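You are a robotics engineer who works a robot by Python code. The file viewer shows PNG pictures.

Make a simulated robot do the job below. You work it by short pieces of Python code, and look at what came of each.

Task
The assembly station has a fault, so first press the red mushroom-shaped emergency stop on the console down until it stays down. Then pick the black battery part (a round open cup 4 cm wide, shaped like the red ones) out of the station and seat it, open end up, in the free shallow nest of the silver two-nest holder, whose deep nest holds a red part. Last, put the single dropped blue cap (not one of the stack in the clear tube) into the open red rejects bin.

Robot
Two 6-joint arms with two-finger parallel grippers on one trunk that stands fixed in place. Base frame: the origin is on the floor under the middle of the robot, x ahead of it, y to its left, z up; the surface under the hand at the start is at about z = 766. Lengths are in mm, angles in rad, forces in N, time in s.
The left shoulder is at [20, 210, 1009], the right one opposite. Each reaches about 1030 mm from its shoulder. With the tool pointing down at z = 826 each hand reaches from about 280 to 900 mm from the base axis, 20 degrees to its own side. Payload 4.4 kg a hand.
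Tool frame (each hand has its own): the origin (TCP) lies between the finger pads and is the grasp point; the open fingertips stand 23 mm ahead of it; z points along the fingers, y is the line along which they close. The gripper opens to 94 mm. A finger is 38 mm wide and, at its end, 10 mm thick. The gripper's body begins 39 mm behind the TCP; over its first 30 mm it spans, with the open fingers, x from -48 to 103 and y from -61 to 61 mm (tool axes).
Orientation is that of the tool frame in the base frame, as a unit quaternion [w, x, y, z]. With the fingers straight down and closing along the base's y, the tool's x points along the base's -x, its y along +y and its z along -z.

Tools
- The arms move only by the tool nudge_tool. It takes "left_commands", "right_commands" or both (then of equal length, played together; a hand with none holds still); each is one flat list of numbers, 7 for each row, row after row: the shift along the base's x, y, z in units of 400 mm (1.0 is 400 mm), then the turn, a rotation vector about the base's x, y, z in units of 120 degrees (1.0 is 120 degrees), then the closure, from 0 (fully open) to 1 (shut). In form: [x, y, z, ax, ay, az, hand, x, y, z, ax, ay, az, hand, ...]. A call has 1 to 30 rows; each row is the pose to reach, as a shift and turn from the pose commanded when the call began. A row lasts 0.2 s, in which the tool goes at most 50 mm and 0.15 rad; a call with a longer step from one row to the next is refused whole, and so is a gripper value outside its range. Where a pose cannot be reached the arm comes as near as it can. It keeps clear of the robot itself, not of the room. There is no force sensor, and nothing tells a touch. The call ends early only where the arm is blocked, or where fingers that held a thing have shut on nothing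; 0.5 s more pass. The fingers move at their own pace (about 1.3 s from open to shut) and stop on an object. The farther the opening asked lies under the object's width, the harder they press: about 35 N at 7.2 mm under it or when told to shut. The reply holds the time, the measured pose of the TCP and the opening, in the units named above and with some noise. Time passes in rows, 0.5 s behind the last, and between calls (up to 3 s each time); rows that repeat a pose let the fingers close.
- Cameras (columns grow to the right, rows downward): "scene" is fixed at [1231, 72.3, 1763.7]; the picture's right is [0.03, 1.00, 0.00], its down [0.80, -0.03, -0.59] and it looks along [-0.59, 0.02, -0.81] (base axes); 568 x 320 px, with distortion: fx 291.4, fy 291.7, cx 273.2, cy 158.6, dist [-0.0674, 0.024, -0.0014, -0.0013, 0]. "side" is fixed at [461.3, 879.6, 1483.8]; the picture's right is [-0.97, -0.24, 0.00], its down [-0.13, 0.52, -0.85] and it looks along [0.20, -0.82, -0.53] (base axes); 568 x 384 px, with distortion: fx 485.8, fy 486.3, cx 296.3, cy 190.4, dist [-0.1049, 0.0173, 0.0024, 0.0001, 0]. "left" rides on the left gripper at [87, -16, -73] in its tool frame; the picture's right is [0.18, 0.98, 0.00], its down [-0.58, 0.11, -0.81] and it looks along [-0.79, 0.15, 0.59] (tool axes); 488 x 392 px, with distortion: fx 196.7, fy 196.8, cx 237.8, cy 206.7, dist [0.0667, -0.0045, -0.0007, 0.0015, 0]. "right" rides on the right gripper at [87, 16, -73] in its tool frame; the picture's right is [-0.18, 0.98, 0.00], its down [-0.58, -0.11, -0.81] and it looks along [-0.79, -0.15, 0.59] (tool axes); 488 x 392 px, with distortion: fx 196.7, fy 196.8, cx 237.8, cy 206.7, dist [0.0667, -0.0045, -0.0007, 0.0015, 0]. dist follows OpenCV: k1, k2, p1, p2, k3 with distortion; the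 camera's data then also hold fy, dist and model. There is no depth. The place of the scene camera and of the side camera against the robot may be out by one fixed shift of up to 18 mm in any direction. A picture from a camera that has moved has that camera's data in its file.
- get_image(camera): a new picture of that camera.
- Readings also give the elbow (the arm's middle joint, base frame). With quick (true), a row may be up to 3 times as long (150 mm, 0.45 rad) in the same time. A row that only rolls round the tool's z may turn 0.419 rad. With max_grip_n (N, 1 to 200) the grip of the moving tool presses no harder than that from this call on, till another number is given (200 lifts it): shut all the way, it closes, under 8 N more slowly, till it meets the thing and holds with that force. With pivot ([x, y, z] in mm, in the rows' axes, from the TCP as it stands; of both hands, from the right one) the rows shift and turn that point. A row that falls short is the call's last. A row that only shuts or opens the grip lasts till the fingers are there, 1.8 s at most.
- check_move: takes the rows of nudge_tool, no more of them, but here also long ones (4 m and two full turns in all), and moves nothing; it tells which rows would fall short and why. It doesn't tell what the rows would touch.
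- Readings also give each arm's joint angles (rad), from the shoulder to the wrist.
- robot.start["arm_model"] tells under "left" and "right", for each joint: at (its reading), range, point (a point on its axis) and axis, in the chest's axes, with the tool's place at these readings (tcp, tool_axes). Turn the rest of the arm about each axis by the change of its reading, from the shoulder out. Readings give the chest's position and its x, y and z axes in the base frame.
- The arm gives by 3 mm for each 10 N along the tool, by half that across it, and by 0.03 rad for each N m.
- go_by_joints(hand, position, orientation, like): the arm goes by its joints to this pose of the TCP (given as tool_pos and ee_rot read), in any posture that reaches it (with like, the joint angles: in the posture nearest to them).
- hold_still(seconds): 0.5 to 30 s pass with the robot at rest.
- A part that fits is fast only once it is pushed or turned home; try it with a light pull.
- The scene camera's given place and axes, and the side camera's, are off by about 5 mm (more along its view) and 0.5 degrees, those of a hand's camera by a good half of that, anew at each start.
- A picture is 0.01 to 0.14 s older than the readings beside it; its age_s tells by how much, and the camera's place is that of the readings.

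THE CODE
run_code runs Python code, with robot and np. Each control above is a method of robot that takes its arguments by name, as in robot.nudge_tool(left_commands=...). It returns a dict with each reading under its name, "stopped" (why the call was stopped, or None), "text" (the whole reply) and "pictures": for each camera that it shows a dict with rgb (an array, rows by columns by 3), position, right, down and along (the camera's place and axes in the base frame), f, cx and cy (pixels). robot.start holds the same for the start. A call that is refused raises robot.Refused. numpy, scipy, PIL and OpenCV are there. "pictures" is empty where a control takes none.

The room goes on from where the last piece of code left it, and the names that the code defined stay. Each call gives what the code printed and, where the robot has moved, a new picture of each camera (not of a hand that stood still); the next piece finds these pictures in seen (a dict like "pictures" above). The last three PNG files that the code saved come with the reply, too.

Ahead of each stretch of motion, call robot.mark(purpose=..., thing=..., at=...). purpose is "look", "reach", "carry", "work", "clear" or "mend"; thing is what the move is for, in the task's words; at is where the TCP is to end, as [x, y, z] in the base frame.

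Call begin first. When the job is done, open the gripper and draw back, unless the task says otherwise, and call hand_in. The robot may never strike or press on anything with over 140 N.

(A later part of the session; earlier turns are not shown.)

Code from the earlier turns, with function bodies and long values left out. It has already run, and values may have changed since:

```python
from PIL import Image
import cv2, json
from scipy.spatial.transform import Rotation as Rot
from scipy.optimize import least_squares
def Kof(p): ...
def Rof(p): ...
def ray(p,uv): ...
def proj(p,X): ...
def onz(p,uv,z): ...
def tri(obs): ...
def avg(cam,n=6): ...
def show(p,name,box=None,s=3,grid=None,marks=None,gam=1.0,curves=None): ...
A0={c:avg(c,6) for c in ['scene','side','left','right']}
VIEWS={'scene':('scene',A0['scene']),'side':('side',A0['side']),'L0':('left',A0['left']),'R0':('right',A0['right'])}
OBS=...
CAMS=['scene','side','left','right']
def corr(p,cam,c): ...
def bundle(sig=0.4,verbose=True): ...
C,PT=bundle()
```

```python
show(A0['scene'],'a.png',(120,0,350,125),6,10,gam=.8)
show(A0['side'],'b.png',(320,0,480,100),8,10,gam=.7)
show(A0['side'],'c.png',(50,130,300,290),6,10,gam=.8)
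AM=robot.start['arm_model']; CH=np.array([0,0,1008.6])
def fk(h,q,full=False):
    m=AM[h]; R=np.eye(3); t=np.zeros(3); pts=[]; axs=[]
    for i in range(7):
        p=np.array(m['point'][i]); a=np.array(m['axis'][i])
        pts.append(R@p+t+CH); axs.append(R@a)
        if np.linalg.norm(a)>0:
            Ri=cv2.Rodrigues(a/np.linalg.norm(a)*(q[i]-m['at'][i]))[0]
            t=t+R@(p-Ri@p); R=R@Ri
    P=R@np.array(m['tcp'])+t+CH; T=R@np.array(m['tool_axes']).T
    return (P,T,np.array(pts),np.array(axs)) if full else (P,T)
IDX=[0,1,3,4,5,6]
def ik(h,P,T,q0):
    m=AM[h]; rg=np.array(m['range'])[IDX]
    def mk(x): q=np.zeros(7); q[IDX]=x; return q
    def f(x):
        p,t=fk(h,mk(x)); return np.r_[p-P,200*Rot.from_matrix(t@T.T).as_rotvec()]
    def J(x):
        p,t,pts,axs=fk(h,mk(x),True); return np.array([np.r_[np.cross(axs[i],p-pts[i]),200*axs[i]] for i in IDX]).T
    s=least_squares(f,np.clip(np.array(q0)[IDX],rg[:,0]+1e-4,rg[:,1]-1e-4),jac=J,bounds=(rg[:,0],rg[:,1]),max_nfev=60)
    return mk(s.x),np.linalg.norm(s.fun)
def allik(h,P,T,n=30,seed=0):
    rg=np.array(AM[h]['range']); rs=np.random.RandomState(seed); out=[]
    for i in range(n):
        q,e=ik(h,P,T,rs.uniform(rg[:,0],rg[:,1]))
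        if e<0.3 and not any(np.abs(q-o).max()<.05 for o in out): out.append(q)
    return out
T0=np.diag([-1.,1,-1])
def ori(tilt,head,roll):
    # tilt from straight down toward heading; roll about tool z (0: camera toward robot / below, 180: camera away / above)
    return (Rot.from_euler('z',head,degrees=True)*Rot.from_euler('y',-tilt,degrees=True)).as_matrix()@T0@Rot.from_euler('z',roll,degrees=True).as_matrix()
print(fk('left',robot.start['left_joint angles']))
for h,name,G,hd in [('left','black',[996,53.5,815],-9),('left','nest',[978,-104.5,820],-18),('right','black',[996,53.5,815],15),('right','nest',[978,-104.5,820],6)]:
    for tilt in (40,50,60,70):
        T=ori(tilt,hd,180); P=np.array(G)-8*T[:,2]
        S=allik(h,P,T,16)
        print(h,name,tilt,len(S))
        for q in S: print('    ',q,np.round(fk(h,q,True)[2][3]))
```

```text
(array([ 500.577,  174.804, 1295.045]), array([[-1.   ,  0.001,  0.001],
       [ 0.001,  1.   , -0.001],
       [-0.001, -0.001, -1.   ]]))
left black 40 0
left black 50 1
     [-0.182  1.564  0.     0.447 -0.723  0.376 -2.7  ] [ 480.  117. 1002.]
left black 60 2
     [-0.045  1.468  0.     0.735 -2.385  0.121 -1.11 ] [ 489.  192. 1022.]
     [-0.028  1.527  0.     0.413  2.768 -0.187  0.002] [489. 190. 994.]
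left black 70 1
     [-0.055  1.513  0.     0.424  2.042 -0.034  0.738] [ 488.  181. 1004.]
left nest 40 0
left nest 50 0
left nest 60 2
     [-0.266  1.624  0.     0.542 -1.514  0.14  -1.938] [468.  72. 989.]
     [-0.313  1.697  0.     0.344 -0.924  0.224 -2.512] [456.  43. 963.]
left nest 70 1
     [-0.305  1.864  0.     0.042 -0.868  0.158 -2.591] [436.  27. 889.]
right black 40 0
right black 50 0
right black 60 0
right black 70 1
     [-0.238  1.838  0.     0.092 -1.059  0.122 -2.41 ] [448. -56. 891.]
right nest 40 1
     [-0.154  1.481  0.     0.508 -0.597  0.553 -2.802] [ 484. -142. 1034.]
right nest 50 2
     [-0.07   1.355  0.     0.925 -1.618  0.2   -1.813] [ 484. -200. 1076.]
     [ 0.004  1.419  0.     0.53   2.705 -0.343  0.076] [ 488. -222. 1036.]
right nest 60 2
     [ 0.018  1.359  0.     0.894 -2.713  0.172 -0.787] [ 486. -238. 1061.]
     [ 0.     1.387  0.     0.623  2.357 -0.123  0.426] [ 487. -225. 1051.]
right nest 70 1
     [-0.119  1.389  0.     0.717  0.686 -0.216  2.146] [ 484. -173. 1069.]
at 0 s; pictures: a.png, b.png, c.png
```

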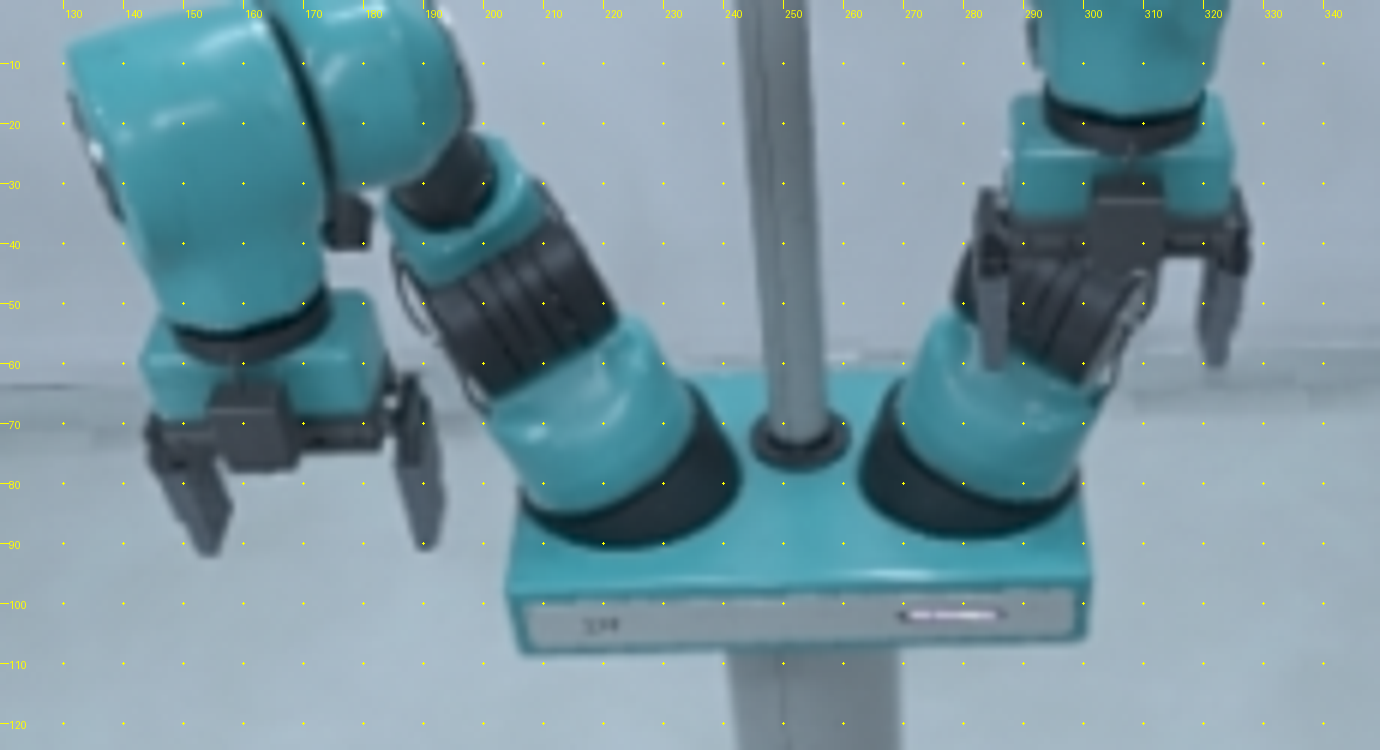

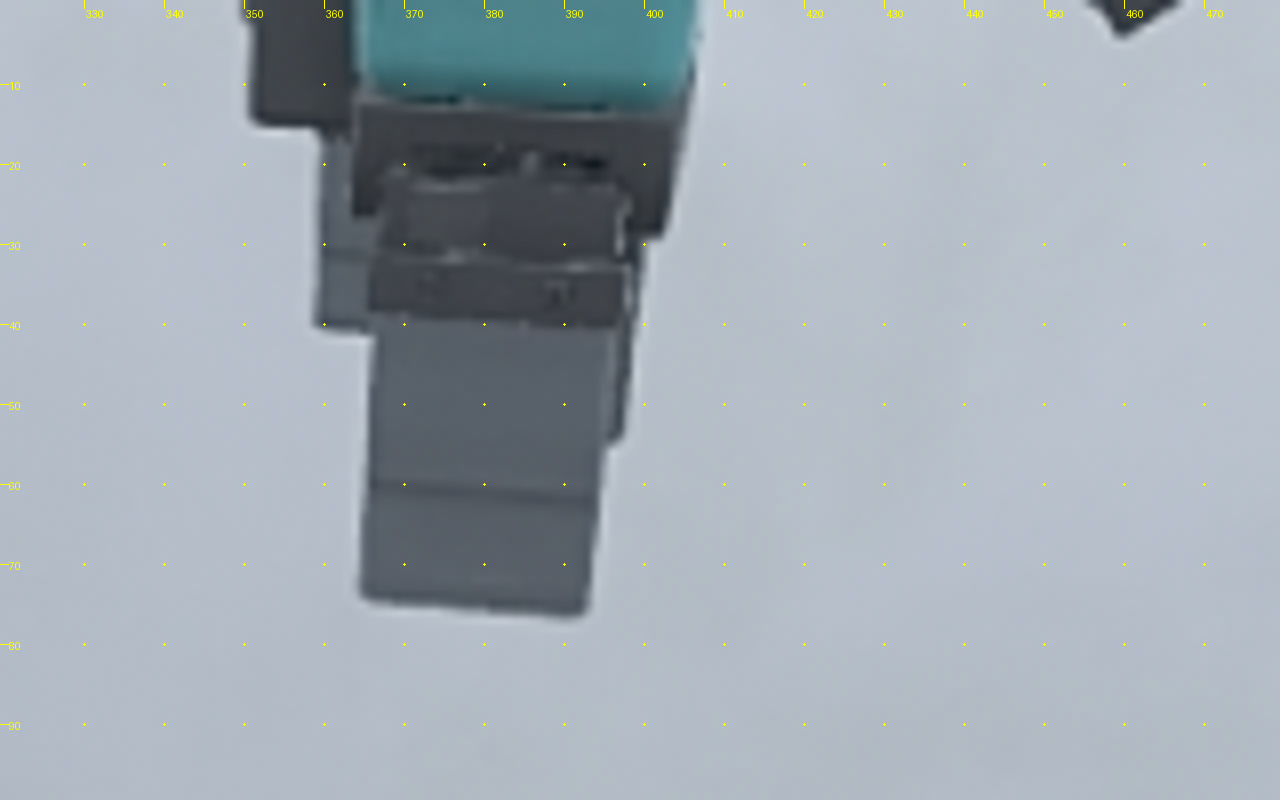

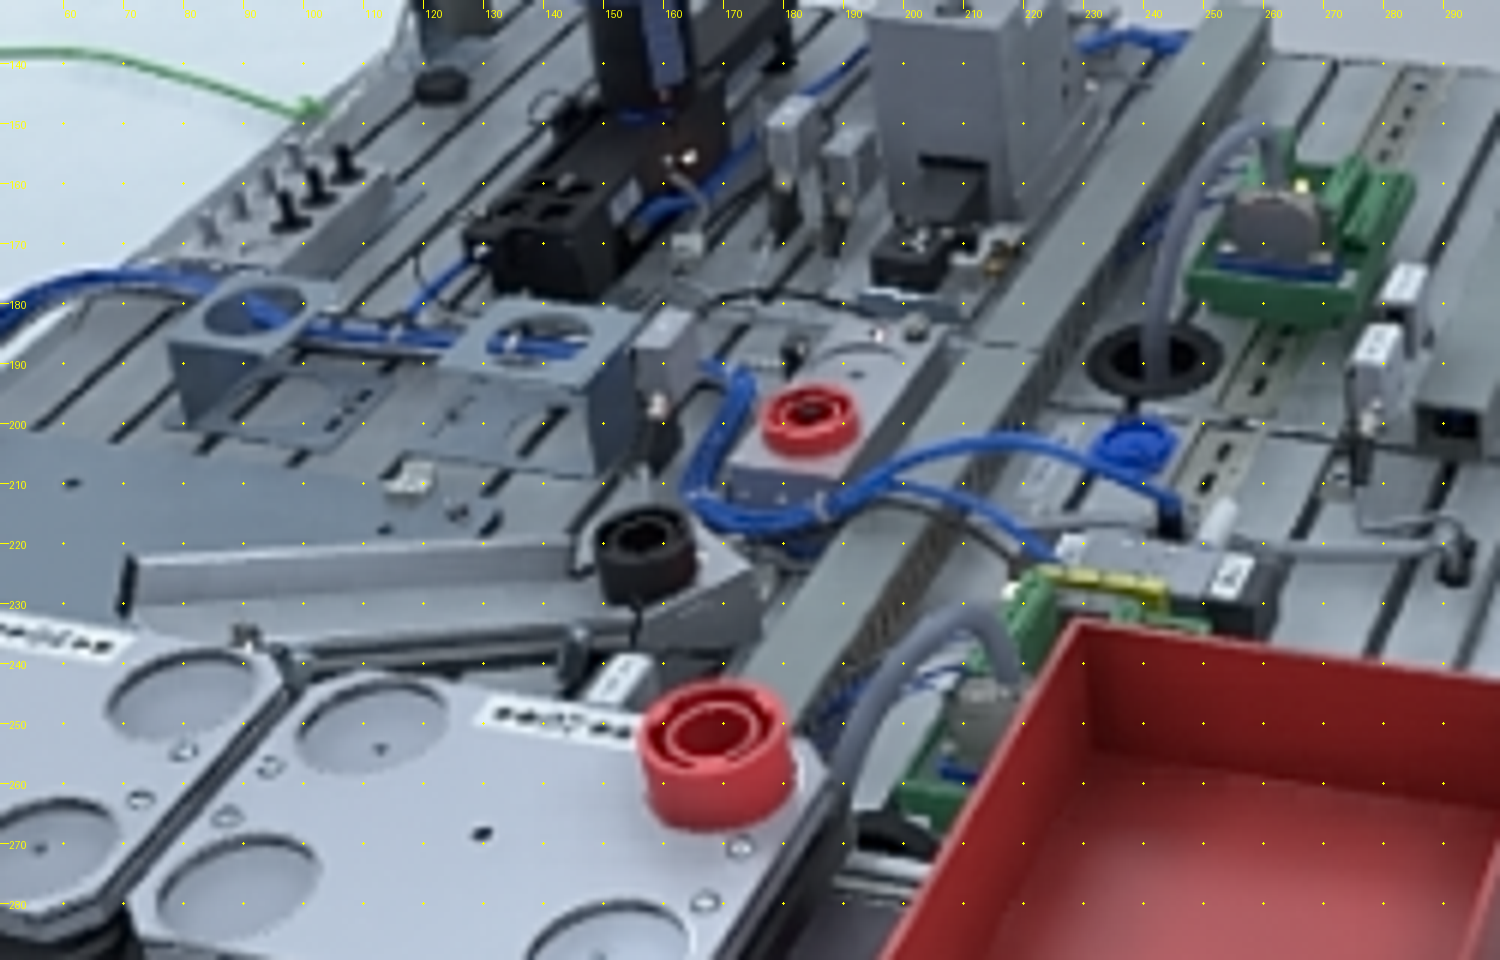

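```python
def jac(h,q):
    p,t,pts,axs=fk(h,q,True); return np.array([np.r_[np.cross(axs[i],p-pts[i]),200*axs[i]] for i in IDX]).T
CORN=np.array([-19,0,23.])
def tcp_for(corner,T): return np.array(corner,float)-T@CORN
import time
t0=time.time()
for tilt in (48,52,56,60,64):
  for hd in (-28,-18,-8,0):
    T=ori(tilt,hd,180); P=tcp_for([978.4,-104.5,820],T)
    S=allik('left',P,T,10)
    print(tilt,hd,np.round(P))
    for q in S:
        qq=q.copy(); m=0
        for d in range(1,30):
            qq,e=ik('left',P+d*np.array([.95,-.31,0]),T,qq)
            if e>0.3: break
            m=d
        print('      ',q,'smin %.1f'%np.linalg.svd(jac('left',q))[1][-1],'det',np.sign(np.linalg.det(jac('left',q))),'margin',m)
print(time.time()-t0, np.sign(np.linalg.det(jac('left',robot.start['left_joint angles']))))
```

```text
48 -28 [ 975. -102.  850.]
48 -18 [ 974. -103.  850.]
48 -8 [ 974. -104.  850.]
48 0 [ 974. -104.  850.]
52 -28 [ 973. -101.  849.]
52 -18 [ 972. -103.  849.]
52 -8 [ 972. -104.  849.]
52 0 [ 972. -104.  849.]
56 -28 [ 971. -101.  849.]
56 -18 [ 970. -102.  849.]
56 -8 [ 970. -103.  849.]
56 0 [ 970. -104.  849.]
60 -28 [ 969. -100.  848.]
60 -18 [ 968. -101.  848.]
       [-0.254  1.547  0.     0.652 -1.765  0.133 -1.691] smin 9.2 det -1.0 margin 6
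       [-0.34   1.743  0.     0.145 -0.612  0.354 -2.825] smin 20.1 det 1.0 margin 6
60 -8 [ 968. -103.  848.]
       [-0.292  1.582  0.     0.598 -1.708  0.31  -1.643] smin 14.6 det -1.0 margin 5
       [-0.344  1.763  0.     0.177 -1.061  0.405 -2.303] smin 19.2 det 1.0 margin 5
60 0 [ 968. -104.  848.]
64 -28 [968. -99. 847.]
       [-0.317  1.627  0.     0.313 -0.062  0.221  2.838] smin 12.7 det -1.0 margin 1
       [-0.286  1.544  0.     0.627 -0.88  -0.016 -2.643] smin 8.2 det 1.0 margin 8
64 -18 [ 967. -101.  847.]
       [-0.201  1.545  0.     0.631 -2.43   0.096 -1.06 ] smin 14.9 det -1.0 margin 14
64 -8 [ 966. -103.  847.]
       [-0.257  1.56   0.     0.659 -2.105  0.304 -1.271] smin 23.9 det -1.0 margin 12
       [-0.34   1.835  0.     0.051 -1.079  0.381 -2.307] smin 26.5 det 1.0 margin 12
64 0 [ 966. -104.  847.]
       [-0.301  1.616  0.     0.567 -1.88   0.444 -1.412] smin 19.9 det -1.0 margin 5
       [-0.34   1.798  0.     0.171 -1.411  0.463 -1.911] smin 20.7 det 1.0 margin 5
2.924232006072998 -1.0
at 0 s; pictures: none, as the robot has not moved
```

```python
def q2T(q): return Rot.from_quat([q[1],q[2],q[3],q[0]]).as_matrix()
def T2q(T): x,y,z,w=Rot.from_matrix(T).as_quat(); return [w,x,y,z]
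r=robot.get_image(camera='right'); print(r.keys()); print(r['text'])
def avg(cam,n=6):
    rs=[robot.get_image(camera=cam) for i in range(n)]; ps=[r['pictures'][cam] for r in rs]
    p=dict(ps[-1]); p['rgb']=np.mean([np.asarray(q['rgb'],float) for q in ps],0)
    for k in ['position','right','down','along']: p[k]=np.mean([q[k] for q in ps],0)
    for h in ('left','right'):
        if h+'_tool_pos' in rs[0]:
            p[h+'_P']=np.mean([r[h+'_tool_pos'] for r in rs],0)
            p[h+'_T']=Rot.from_matrix([q2T(r[h+'_ee_rot']) for r in rs]).mean().as_matrix()
            p[h+'_q']=np.mean([r[h+'_joint angles'] for r in rs],0)
            p[h+'_gap']=np.mean([r[h+'_finger_gap'] for r in rs],0)
    return p
p=avg('right',10); print({k:v for k,v in p.items() if k!='rgb'})
CMD={h:[np.array(AM[h]['tcp'])+CH, Rot.from_matrix(np.array(AM[h]['tool_axes']).T).as_matrix(),0.] for h in ('left','right')}
def rows_of(h,poses):
    P,T,g=CMD[h]; out=[]
    for p,t,gg in poses:
        out+=list((np.array(p)-P)/400)+list(Rot.from_matrix(t@T.T).as_rotvec()/np.radians(120))+[float(gg)]
    return [float(x) for x in out]
def line(a,b,n,ease=True):
    out=[]; rv=Rot.from_matrix(b[1]@a[1].T).as_rotvec()
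    for i in range(1,n+1):
        s=i/n
        if ease: s=0.5-0.5*np.cos(np.pi*s)
        out.append((np.array(a[0])+(np.array(b[0],float)-a[0])*s,Rot.from_rotvec(rv*s).as_matrix()@a[1],a[2]+(b[2]-a[2])*s))
    return out
def chk(h,poses):
    r=robot.check_move(**{h+'_commands':rows_of(h,poses)}); print(r['text']); return r
def go(h,poses,**kw):
    r=robot.nudge_tool(**{h+'_commands':rows_of(h,poses)},**kw)
    CMD[h]=[np.array(poses[-1][0],float),poses[-1][1],poses[-1][2]]
    print('stopped',r['stopped'],'t',r['time'],'cmd',CMD[h][0],'meas',r[h+'_tool_pos'],'roterr',Rot.from_matrix(q2T(r[h+'_ee_rot'])@CMD[h][1].T).as_rotvec(),'gap',r[h+'_finger_gap'],'q',r[h+'_joint angles'])
    if r['stopped']: print(r['text'])
    return r
pl=line(CMD['right'],([618,-99,862],T0,1.),14)
chk('right',pl+[([618,-99,800],T0,1.)])
q=robot.start['right_joint angles']
for P,T,g in pl+[([618,-99,800],T0,1.)]:
    q,e=ik('right',np.array(P),T,q); print(q,round(e,2),np.round(fk('right',q,True)[2][[3,4,5]]).tolist())
```

```text
dict_keys(['stopped', 'text', 'taken', 'pictures'])
taken
{'position': array([ 466.1, -188.2, 1313.6]), 'right': array([0.185, 0.983, 0.001]), 'down': array([ 0.581, -0.11 ,  0.806]), 'along': array([ 0.792, -0.149, -0.592]), 'f': 196.7, 'cx': 237.8, 'cy': 206.7, 'fy': 196.8, 'dist': array([ 0.067, -0.004, -0.001,  0.002,  0.   ]), 'model': 'radial', 'age_s': 0.02}
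every row is in reach
[-0.387  0.301  0.     1.596 -0.329  1.391  0.47 ] 0.0 [[185.0, -296.0, 1440.0], [301.0, -252.0, 1457.0], [554.0, -202.0, 1412.0]]
[-0.383  0.31   0.     1.621 -0.331  1.357  0.478] 0.0 [[189.0, -294.0, 1438.0], [305.0, -249.0, 1451.0], [556.0, -199.0, 1398.0]]
[-0.377  0.328  0.     1.659 -0.337  1.303  0.491] 0.0 [[196.0, -291.0, 1436.0], [312.0, -245.0, 1442.0], [560.0, -192.0, 1375.0]]
[-0.369  0.355  0.     1.704 -0.346  1.233  0.509] 0.0 [[208.0, -287.0, 1432.0], [323.0, -238.0, 1429.0], [565.0, -184.0, 1346.0]]
[-0.36   0.393  0.     1.75  -0.359  1.151  0.533] 0.0 [[223.0, -281.0, 1426.0], [337.0, -230.0, 1412.0], [571.0, -174.0, 1310.0]]
[-0.349  0.442  0.     1.793 -0.378  1.062  0.561] 0.0 [[243.0, -272.0, 1417.0], [354.0, -220.0, 1392.0], [578.0, -163.0, 1270.0]]
[-0.338  0.5    0.     1.828 -0.402  0.973  0.593] 0.0 [[266.0, -263.0, 1405.0], [373.0, -209.0, 1370.0], [585.0, -151.0, 1228.0]]
[-0.327  0.564  0.     1.853 -0.432  0.888  0.629] 0.0 [[290.0, -252.0, 1391.0], [393.0, -198.0, 1345.0], [593.0, -140.0, 1186.0]]
[-0.316  0.63   0.     1.868 -0.465  0.813  0.667] 0.0 [[313.0, -241.0, 1374.0], [412.0, -186.0, 1319.0], [600.0, -129.0, 1146.0]]
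[-0.306  0.692  0.     1.873 -0.5    0.751  0.704] 0.0 [[335.0, -231.0, 1356.0], [429.0, -176.0, 1294.0], [606.0, -119.0, 1110.0]]
[-0.298  0.746  0.     1.871 -0.532  0.703  0.738] 0.0 [[352.0, -222.0, 1340.0], [443.0, -168.0, 1272.0], [611.0, -110.0, 1080.0]]
[-0.292  0.788  0.     1.867 -0.558  0.669  0.764] 0.0 [[365.0, -215.0, 1327.0], [453.0, -161.0, 1255.0], [615.0, -104.0, 1058.0]]
[-0.287  0.814  0.     1.863 -0.575  0.65   0.781] 0.0 [[373.0, -211.0, 1318.0], [459.0, -157.0, 1244.0], [617.0, -100.0, 1044.0]]
[-0.286  0.823  0.     1.861 -0.581  0.643  0.787] 0.0 [[376.0, -210.0, 1315.0], [461.0, -156.0, 1241.0], [618.0, -99.0, 1039.0]]
[-0.244  0.917  0.     1.879 -0.7    0.543  0.883] 0.0 [[404.0, -206.0, 1278.0], [481.0, -155.0, 1193.0], [618.0, -99.0, 977.0]]
at 0 s; pictures: scene, side
```

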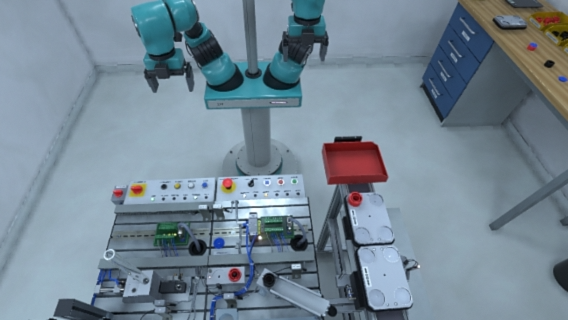

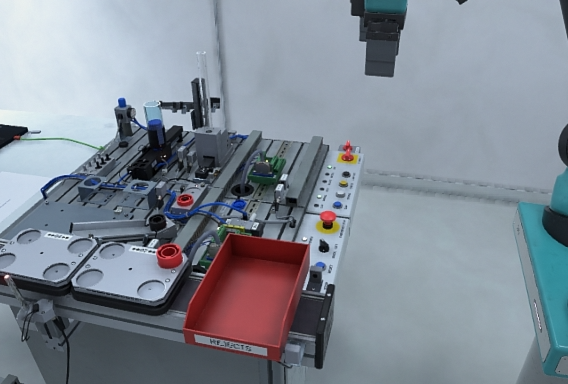

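```python
robot.mark(purpose='reach',thing='red mushroom-shaped emergency stop',at=[618,-99,850])
r=go('right',line(CMD['right'],([618,-99,850],T0,1.),14))
A1={c:avg(c,4) for c in ['scene','side','right']}
def circ(c,r,n=36): a=np.linspace(0,2*np.pi,n+1); return np.array(c)+np.c_[r*np.cos(a),r*np.sin(a),0*a]
pc=corr(A1['right'],'right',C)
show(pc,'a.png',(0,0,488,260),3.2,20,curves=[proj(pc,circ(PT['estop'],17)),proj(pc,circ(PT['yellow'],30))])
pc=corr(A1['side'],'side',C)
show(pc,'b.png',(270,140,390,250),9,10,marks=proj(pc,[np.array(r['right_tool_pos'])+[a,b,-23] for a in (-19,19) for b in (-10,10)]))
```

```text
stopped None t 3.3 cmd [618. -99. 850.] meas [617.4, -97.4, 849.7] roterr [-0.002 -0.002  0.   ] gap 0.0 q [-0.281, 0.841, 0.0, 1.869, -0.607, 0.62, 0.813]
at 3 s; pictures: scene, right, side, a.png, b.png
```

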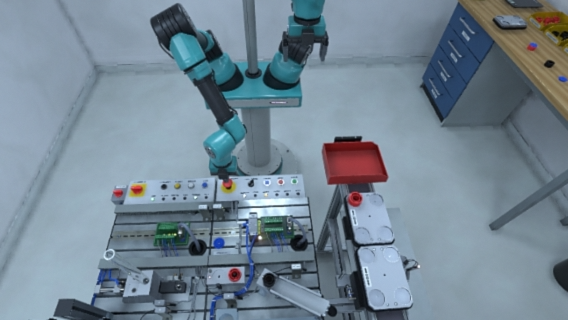

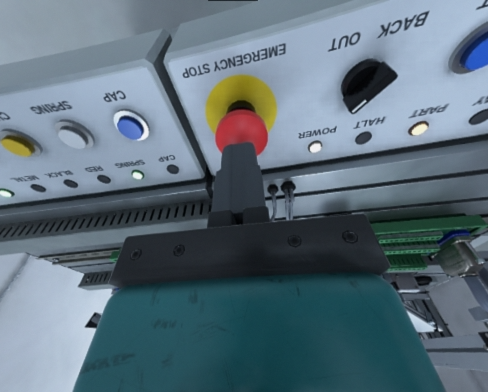

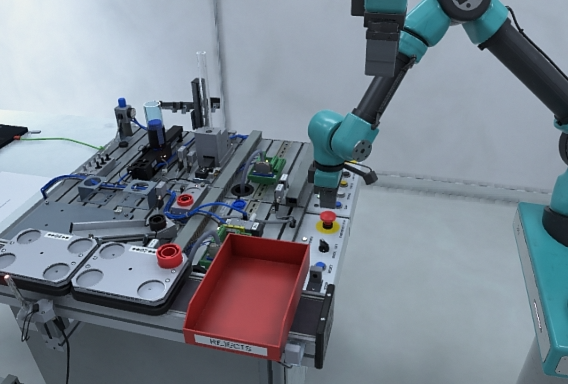

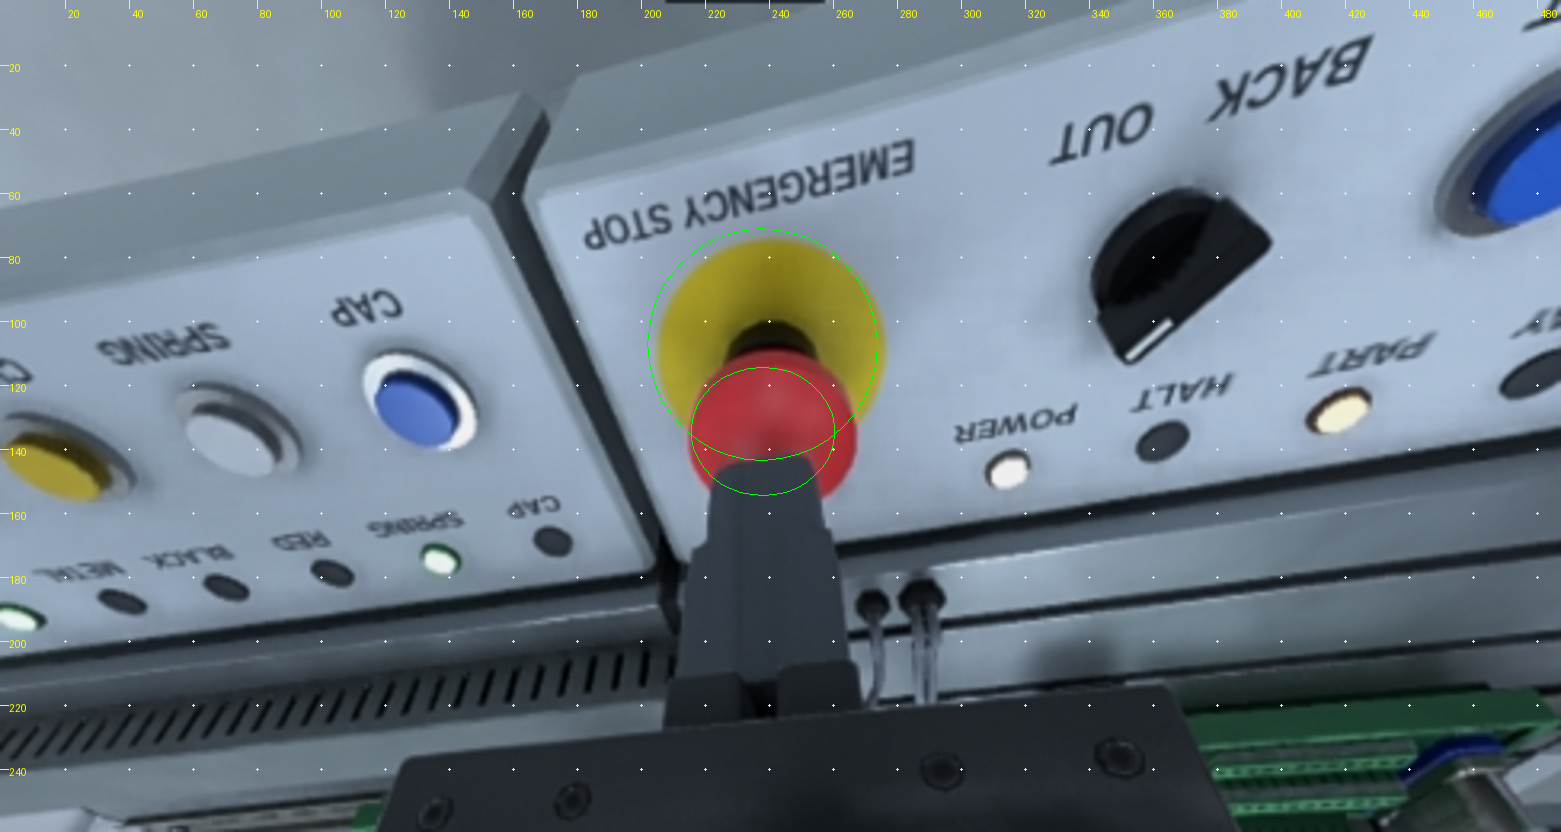

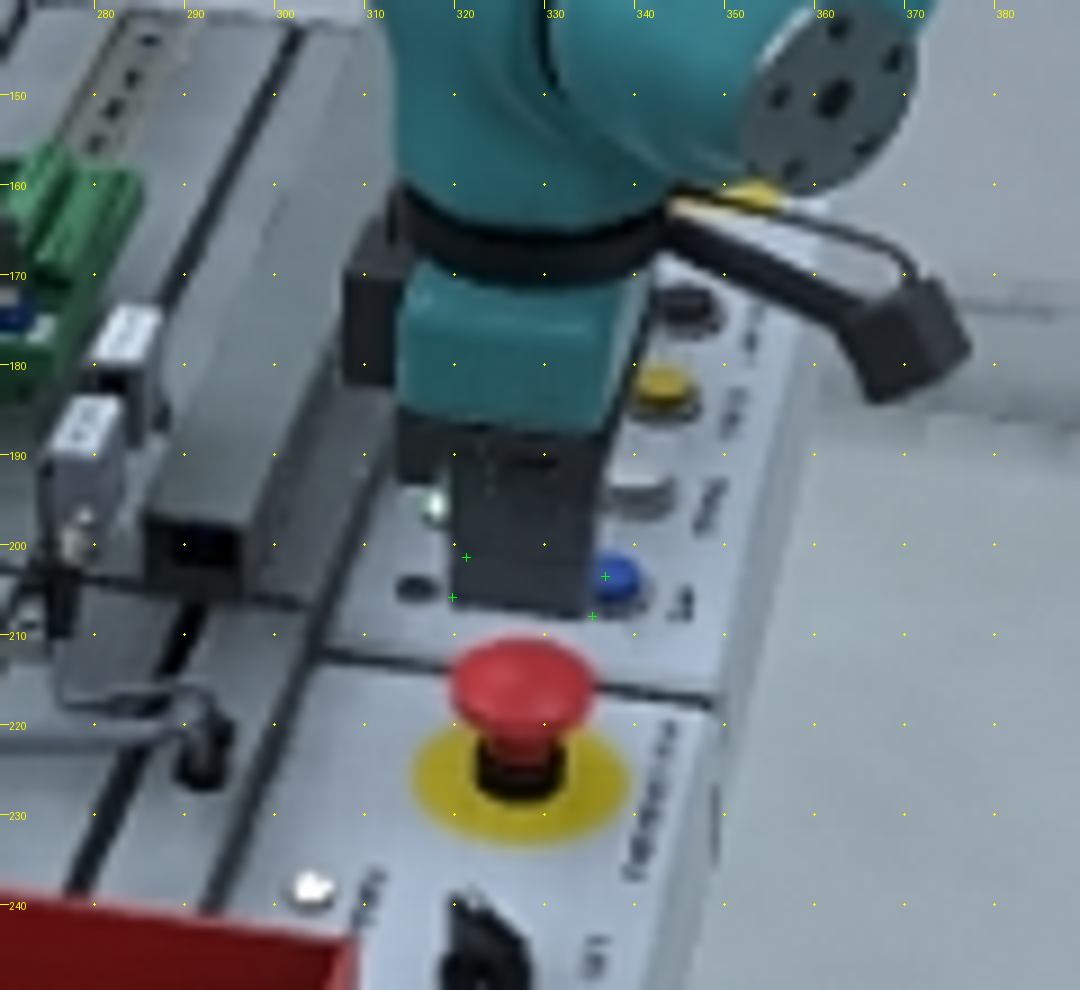

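```python
VIEWS['R1']=('right',A1['right'])
y=proj(corr(A1['right'],'right',C),PT['yellow'])[0]+[2.5,3.0]
OBS['R1']=dict(power=(314.5,146.4),halt=(362.9,137.6),part=(418.3,128.6),capl=(172,168.9),spring=(137,174.5),red=(103.3,178.6),black=(70.1,182.9),metal=(37.6,187.6),capb=(129.2,128.6),yellow=tuple(y))
C,PT=bundle()
```

```text
rms px 0.15601300017891134
[[-1.385 -0.401  0.678 -0.003 -0.001 -0.003]
 [-1.055 -0.392  0.37   0.002 -0.002 -0.   ]
 [ 3.096  0.156  4.133  0.002 -0.007 -0.001]
 [-2.917  0.168 -2.388  0.004 -0.005 -0.002]] [ 3.043 -7.741  1.657]
air [ 668.8 -393.4  762.1] [3.  2.9 2.9]
assy [663.3  94.5 760.4] [2.8 2.6 3.2]
black [ 667.8 -309.   760.1] [2.9 2.7 2.5]
blacktop [998.9  55.8 824.7] [3.1 2.9 2.9]
cap [ 859.2 -116.7  777.1] [2.9 2.8 2.9]
capb [ 611.1 -193.4  767.4] [2.8 2.6 2.6]
capl [ 666.4 -182.8  760.7] [2.8 2.6 2.6]
check [ 612.3 -303.3  767.4] [2.9 2.7 2.8]
estop [619.6 -97.6 791.3] [2.7 2.6 2.6]
halt [664.1  10.3 760.9] [2.7 2.5 2.7]
home [662.8 136.6 760.8] [2.8 2.6 3.2]
metal [ 668.4 -351.1  760.3] [2.9 2.8 2.5]
nest [ 981.1 -102.8  803.7] [3.  2.9 2.9]
pal [864.1 365.5 965.5] [3.2 2.9 2.8]
part [663.3  52.2 762.5] [2.7 2.5 2.6]
power [664.3 -32.1 761.9] [2.7 2.5 2.6]
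red [ 667.3 -266.7  760.5] [2.9 2.7 2.5]
redpal [809.7 329.6 983.5] [3.1 2.8 2.7]
redtop [978.8 -52.2 817.3] [3.  2.9 2.9]
reset [608.   58.  769.2] [2.7 2.6 2.9]
run [662.4 179.  760.5] [2.8 2.6 3.3]
spring [ 666.8 -224.6  761.8] [2.8 2.7 2.6]
start [607.  168.4 766.3] [2.8 2.6 3.6]
stop [607.9 113.2 765.7] [2.8 2.6 3.5]
yellow [619.6 -97.7 761.1] [2.7 2.6 2.6]
at 3 s; pictures: none, as the robot has not moved
```

```python
robot.mark(purpose='work',thing='red mushroom-shaped emergency stop',at=[619,-98.5,803])
r=go('right',line(CMD['right'],([619,-98.5,803],T0,1.),7))
print(r['text'])
```

```text
stopped None t 4.9 cmd [619.  -98.5 803. ] meas [618.7, -99.1, 820.8] roterr [-0.002  0.     0.   ] gap 0.0 q [-0.26, 0.888, 0.0, 1.871, -0.654, 0.578, 0.848]
time: 4.9
left_tool_pos: [500.0, 174.3, 1294.4]
left_ee_rot: [0.0, 0.001, 1.0, 0.0]
left_finger_gap: 93.8
left_joint angles: [-0.51, 0.211, 0.0, 1.593, -0.304, 1.515, 0.553]
left_elbow: [141.6, 300.3, 1453.8]
right_tool_pos: [618.7, -99.1, 820.8]
right_ee_rot: [0.0, 0.0, 1.0, -0.001]
right_finger_gap: 0.0
right_joint angles: [-0.26, 0.888, 0.0, 1.871, -0.654, 0.578, 0.848]
right_elbow: [395.4, -206.5, 1291.1]
right joints allow a turn about the tool's z of: [2.094, -3.84]
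chest position: [-0.7, -0.3, 1008.2]
chest axes: [[1.0, -0.0001, 0.0007], [0.0001, 1.0, -0.0001], [-0.0007, 0.0001, 1.0]]
at 5 s; pictures: scene, right, side
```

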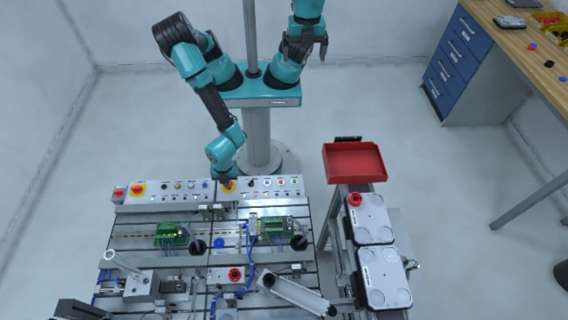

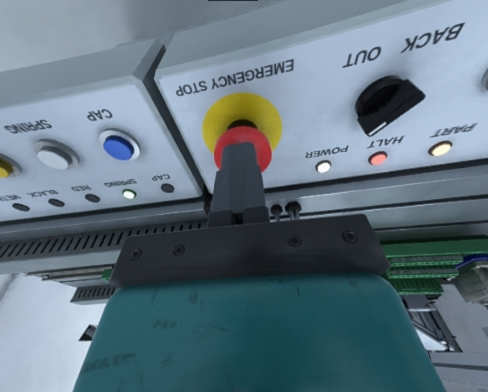

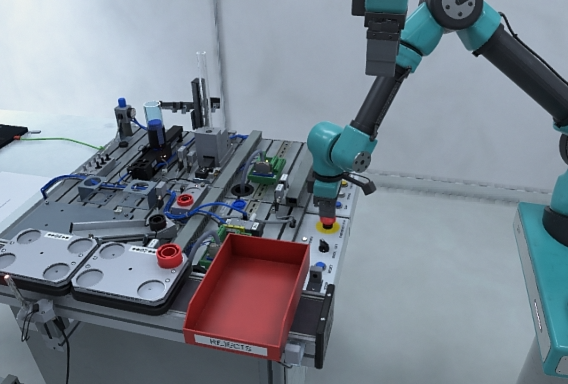

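```python
from scipy.spatial.transform import Slerp
def bez(a,ctrl,b,n,rot=(0,1),grip=(0,1)):
    pts=np.array([a[0]]+list(ctrl)+[b[0]],float)
    from math import comb
    k=len(pts)-1; u=np.linspace(0,1,400)
    cur=sum(comb(k,i)*(u**i*(1-u)**(k-i))[:,None]*pts[i] for i in range(k+1))
    L=np.r_[0,np.cumsum(np.linalg.norm(np.diff(cur,axis=0),axis=1))]; L/=L[-1]
    rv=Rot.from_matrix(b[1]@a[1].T).as_rotvec(); out=[]
    for i in range(1,n+1):
        s=0.5-0.5*np.cos(np.pi*i/n)
        sr=np.clip((s-rot[0])/(rot[1]-rot[0]),0,1); sg=np.clip((s-grip[0])/(grip[1]-grip[0]),0,1)
        out.append((np.array([np.interp(s,L,cur[:,j]) for j in range(3)]),Rot.from_rotvec(rv*sr).as_matrix()@a[1],a[2]+(b[2]-a[2])*sg))
    return out
robot.mark(purpose='clear',thing='red mushroom-shaped emergency stop',at=[580,-205,1090])
r=go('right',bez(CMD['right'],[[619,-98.5,900],[619,-98.5,980]],([580,-205,1090],T0,0.),12,grip=(.25,1)))
A2={c:avg(c,5) for c in ['scene','side','right']}
show(A0['side'],'a.png',(295,195,355,250),12,10); show(A2['side'],'b.png',(295,195,355,250),12,10)
a=np.hstack([np.array(Image.open('a.png')),np.array(Image.open('b.png'))]); Image.fromarray(a).save('a.png')
show(A2['right'],'b.png',(200,20,488,240),5,10)
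```

```text
stopped None t 7.8 cmd [ 580. -205. 1090.] meas [580.9, -204.5, 1091.0] roterr [0. 0. 0.] gap 94.0 q [-0.278, 0.419, 0.0, 1.799, -0.387, 1.056, 0.492]
at 8 s; pictures: scene, right, side, a.png, b.png
```

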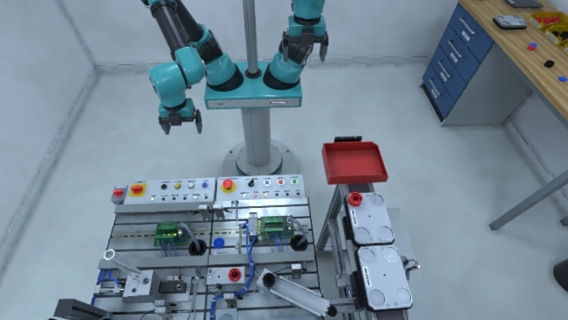

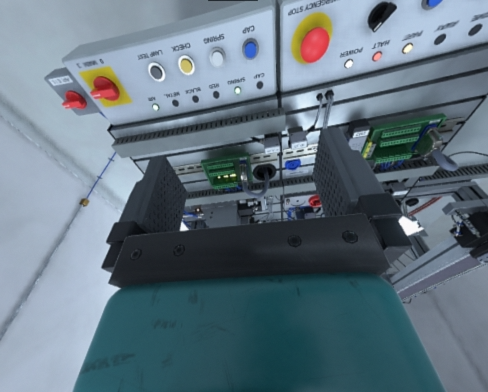

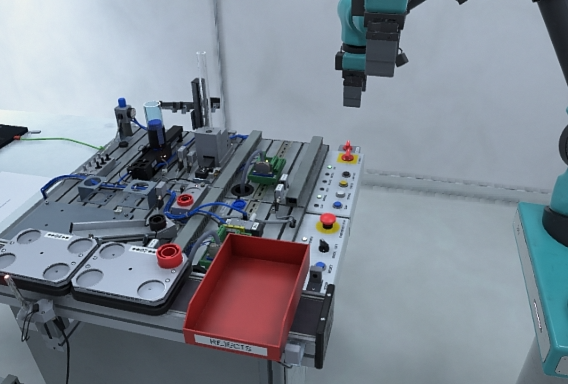

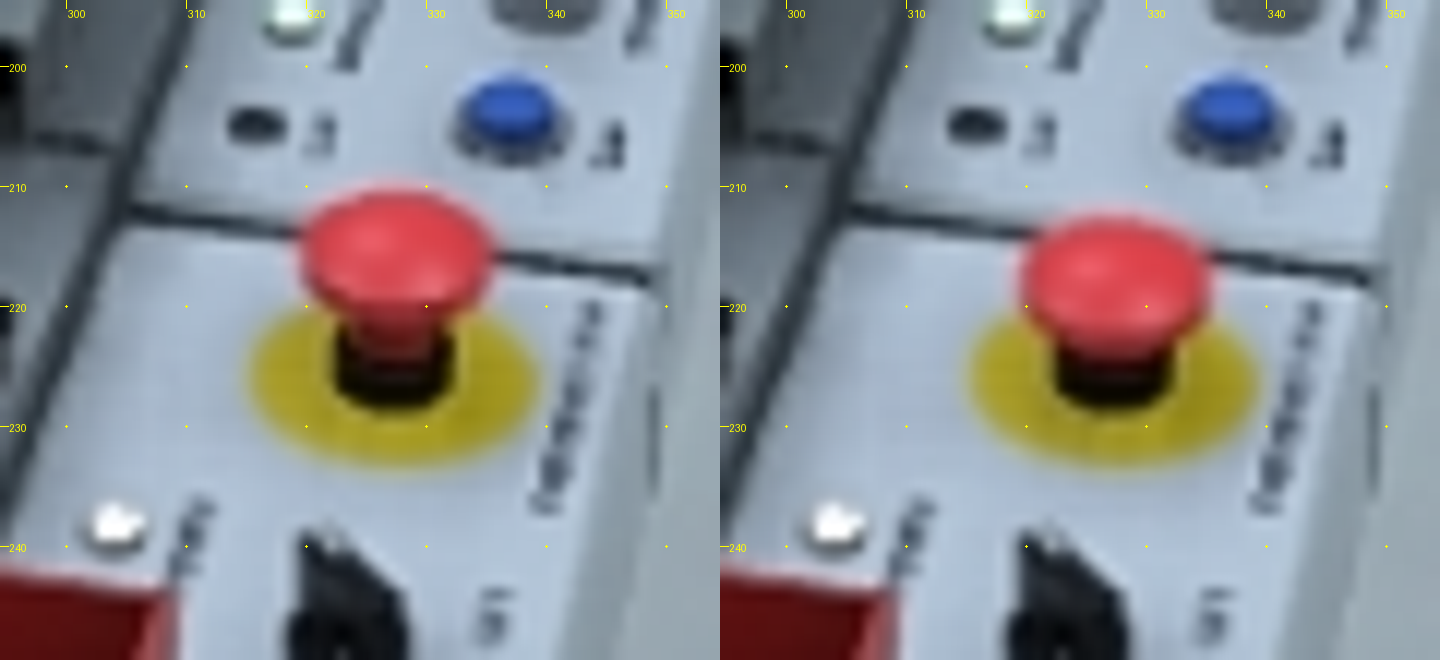

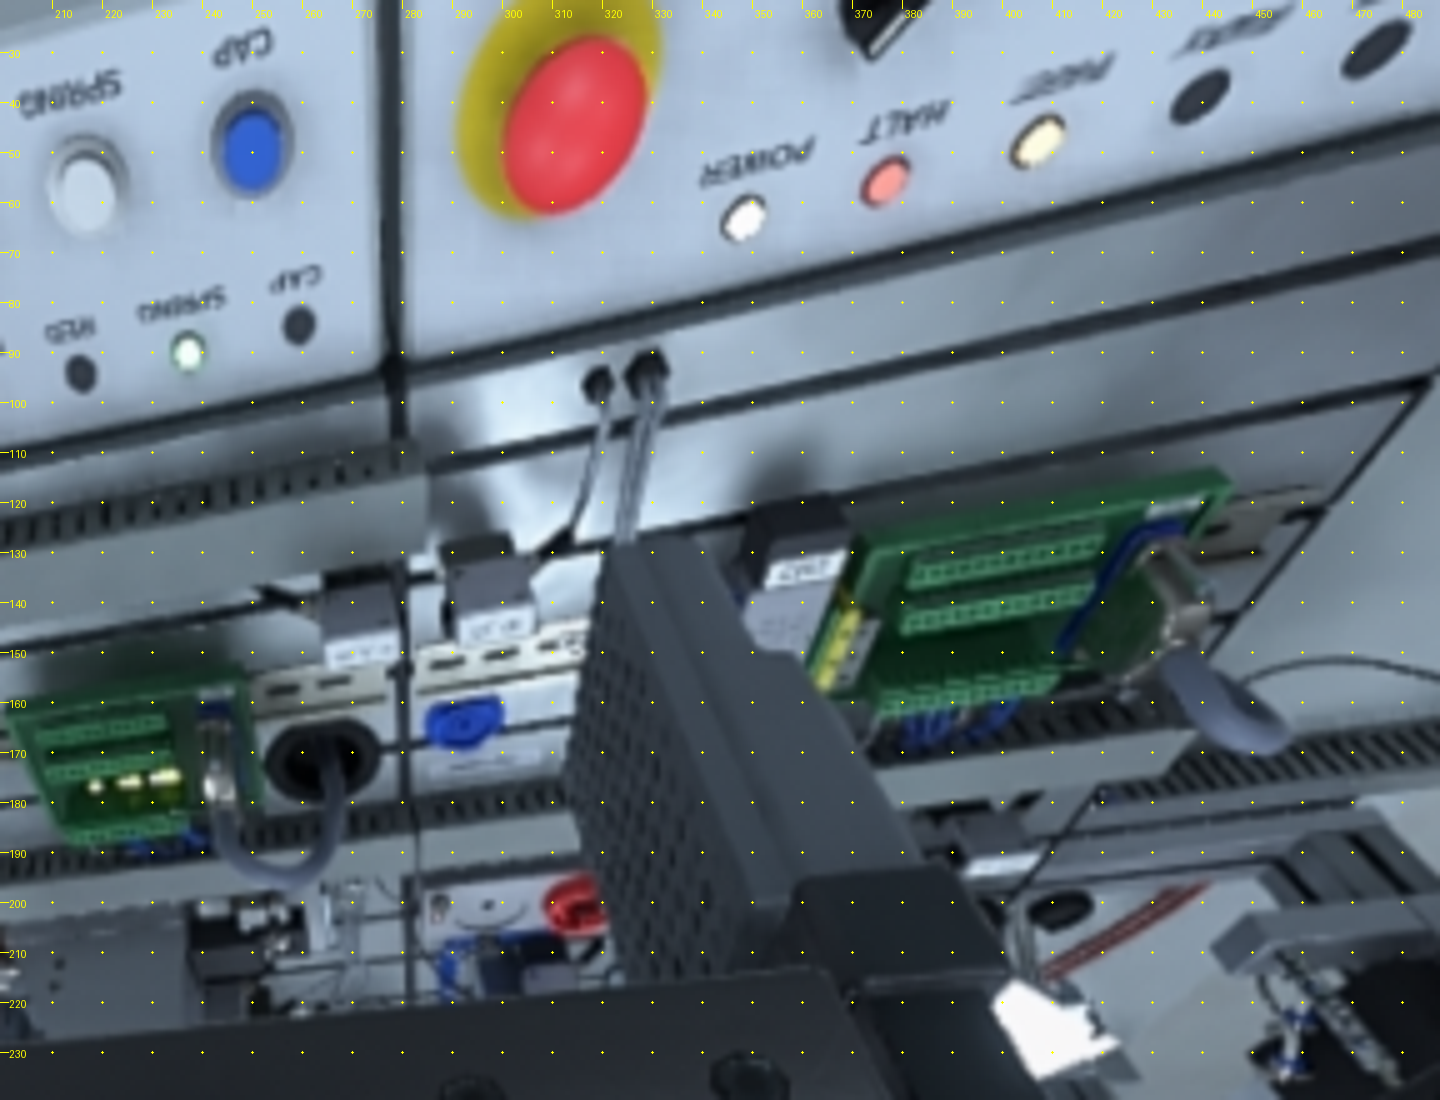

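```python
VIEWS['R2']=('right',A2['right'])
def px(x,y,box,s): return (box[0]+x/s-.5,box[1]+y/s-.5)
f=lambda x,y:px(x,y,(200,20),5)
OBS['R2']=dict(power=f(744,218),halt=f(886,181),part=f(1039,142),assy=f(1200,96),home=f(1376,49),capl=f(299,326),spring=f(188,353),red=f(81,374),capb=f(252,150),nest=f(488,905),s3=(400.5,192.5),s1=(298.5,144.5),s2=(271.5,149.9),valve=(360.1,133.1),cap=f(463,724))
OBS['scene'].update(tie1=(251.3,263.5),tie2=(245.2,288.2),s3=(295.7,265.9),s1=(216.7,205.6),s2=(202.4,206.4),valve=(252.6,215.4),led=(208.7+.5,276.6),screw=(209.7,270.2))
OBS['side'].update(tie1=(186.5,214.2),tie2=(165.6,211.9),s3=(153.1,242.3),s1=(279.3,186.7),s2=(283.7,176.7),valve=(254.8,225.6),led=px(597,141,(130,170),9),screw=px(653,133,(130,170),9))
OBS['L0'].update(s3=(205.1,175.7),s1=(105.1,105.9))
C,PT=bundle()
V={k:corr(p,c,C) for k,(c,p) in VIEWS.items()}
def T3(name,**o): X,e=tri([(V[k],uv) for k,uv in o.items()]); print(name,np.round(X,1),[x.tolist() for x in e]); return X
T3('cable',side=(211.2,231.2),scene=(294,219),R2=(445.5,165.5),L0=(209.5,157.5))
T3('h1',scene=(244.2,266),side=(189.5,209.2));T3('h2',scene=(244.2,282.3),side=(171.2,207.4));T3('h3',scene=(207.5,267),side=(207.3,183.9))
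T3('blk',scene=(264.5,267.5),side=(175.1,223.6));T3('rail1',scene=(278.8,276.2),side=(154.8,233.7));T3('rail2',scene=(269.7,289.5),side=(144.8,220))
T3('bin far',scene=(325.8,175.8),side=(229,233.5),L0=(253.1,159.5));T3('bin near',scene=(322.5,142.5),side=(309,243.8),L0=(270.5,102.5))
T3('bin far+y',scene=(387.3,175.8),side=(183,327.5));T3('bin near+y',scene=(377,144),side=(279,346),L0=(363.5,112.5))
T3('bin floor',side=(231.5,256),L0=(258,148.5))
for v in (228,234,240,246): T3('arch',side=(218.4,202.6),scene=(246.7,v))
for z in (766,790,795,800): print(z,onz(V['scene'],(225,254),z),onz(V['scene'],(225,264.3),z),onz(V['side'],px(845,160,(130,170),9),z),onz(V['side'],px(735,160,(130,170),9),z))
```

```text
rms px 0.24248119893217615
[[-2.916 -0.909  3.958 -0.006 -0.006 -0.005]
 [-2.598 -0.609 -1.308  0.004 -0.005 -0.005]
 [ 2.311 -0.167  5.231  0.002 -0.003 -0.005]
 [-2.317  0.405 -4.084  0.001  0.002 -0.009]] [  4.376 -12.899   1.396]
air [ 664.8 -393.3  762.4] [3.2 2.6 3. ]
assy [661.9  93.7 762.6] [2.9 2.4 3. ]
black [ 664.2 -308.9  760.6] [3.1 2.5 2.6]
blacktop [996.5  52.8 826.2] [3.2 2.7 3. ]
cap [ 856.4 -118.7  778.1] [3.  2.5 2.8]
capb [ 608.3 -192.8  768.4] [2.9 2.4 2.6]
capl [ 663.5 -182.7  761.8] [3.  2.4 2.6]
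check [ 609.  -302.7  768.1] [3.1 2.5 2.9]
estop [617.7 -97.4 792.8] [2.9 2.4 2.7]
halt [662.3   9.6 763.2] [2.9 2.3 2.7]
home [661.6 135.5 763.2] [2.9 2.4 3. ]
led [ 979.7 -134.   808.1] [3.2 2.8 3.1]
metal [ 664.5 -351.1  760.7] [3.1 2.6 2.6]
nest [ 978.1 -105.4  804.9] [3.1 2.6 2.8]
pal [863.9 361.8 966.9] [3.2 2.6 2.8]
part [661.9  51.2 764.8] [2.9 2.3 2.7]
power [662.3 -32.5 763.8] [2.9 2.3 2.6]
red [ 663.9 -266.7  761. ] [3.  2.5 2.6]
redpal [809.4 326.3 984.7] [3.1 2.6 2.7]
redtop [976.2 -55.  818.7] [3.1 2.7 2.9]
reset [606.9  57.5 770.8] [2.9 2.4 2.9]
run [662.4 177.5 764. ] [3.  2.4 3.2]
s1 [ 746.1 -121.2  843.7] [2.9 2.4 2.6]
s2 [ 747.7 -172.2  843.2] [3.  2.5 2.7]
s3 [961.3 140.2 830.6] [3.1 2.6 2.8]
screw [ 961.1 -133.1  813.9] [3.2 2.8 3.1]
spring [ 663.7 -224.6  762.5] [3.  2.4 2.6]
start [606.4 167.3 768.8] [3.  2.4 3.6]
stop [607.  112.4 768. ] [3.  2.4 3.5]
tie1 [945.1   0.6 812.4] [3.2 2.8 3.1]
tie2 [1015.1  -20.6  792.9] [3.2 2.8 3.2]
valve [772.1   3.4 809.1] [2.9 2.4 2.7]
yellow [617.6 -97.4 762.9] [2.9 2.4 2.7]
cable [824.9 142.3 881.5] [[-2.9, 1.9], [-0.3, -0.0], [6.5, 0.7], [-3.0, -1.8]]
h1 [949.7 -23.8 809.1] [[-0.1, -0.1], [-0.1, 0.1]]
h2 [999.7 -23.4 806.7] [[-0.1, -0.2], [-0.3, 0.1]]
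h3 [ 949.9 -141.5  811.5] [[-0.0, -0.0], [-0.0, 0.0]]
blk [957.5  41.6 810.8] [[-0.1, -0.1], [-0.1, 0.1]]
rail1 [986.9  86.7 809.7] [[0.1, 0.1], [0.2, -0.1]]
rail2 [1027.6   56.2  819.9] [[-0.1, -0.1], [-0.1, 0.0]]
bin far [728.8 254.3 983.5] [[2.3, 0.4], [1.3, -1.0], [-2.1, -0.7]]
bin near [591.2 256.8 986.5] [[0.4, 0.0], [0.2, -0.1], [-0.6, -0.1]]
bin far+y [726.8 455.7 968.5] [[0.3, 0.2], [0.7, -0.4]]
bin near+y [589.7 455.1 967.6] [[-0.1, 0.1], [0.1, -0.0], [0.1, 0.1]]
bin floor [722.8 272.7 947.8] [[0.1, 0.0], [-0.0, 0.0]]
arch [851.7  -6.2 862.3] [[4.0, -2.5], [2.0, 2.7]]
arch [861.6 -11.5 852.4] [[1.2, -0.7], [0.6, 0.8]]
arch [871.7 -16.6 842.8] [[-1.7, 0.9], [-0.8, -1.1]]
arch [881.9 -21.7 833.6] [[-4.5, 2.5], [-2.2, -3.1]]
766 [893.763 -94.133 766.   ] [929.3   -92.261 766.   ] [ 931.264 -202.999  766.   ] [ 964.812 -195.232  766.   ]
790 [901.915 -90.503 790.   ] [936.596 -88.676 790.   ] [ 915.831 -167.316  790.   ] [ 948.262 -159.809  790.   ]
795 [903.613 -89.747 795.   ] [938.116 -87.929 795.   ] [ 912.616 -159.883  795.   ] [ 944.814 -152.429  795.   ]
800 [905.311 -88.991 800.   ] [939.636 -87.183 800.   ] [ 909.4   -152.449  800.   ] [ 941.366 -145.049  800.   ]
at 8 s; pictures: none, as the robot has not moved
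```

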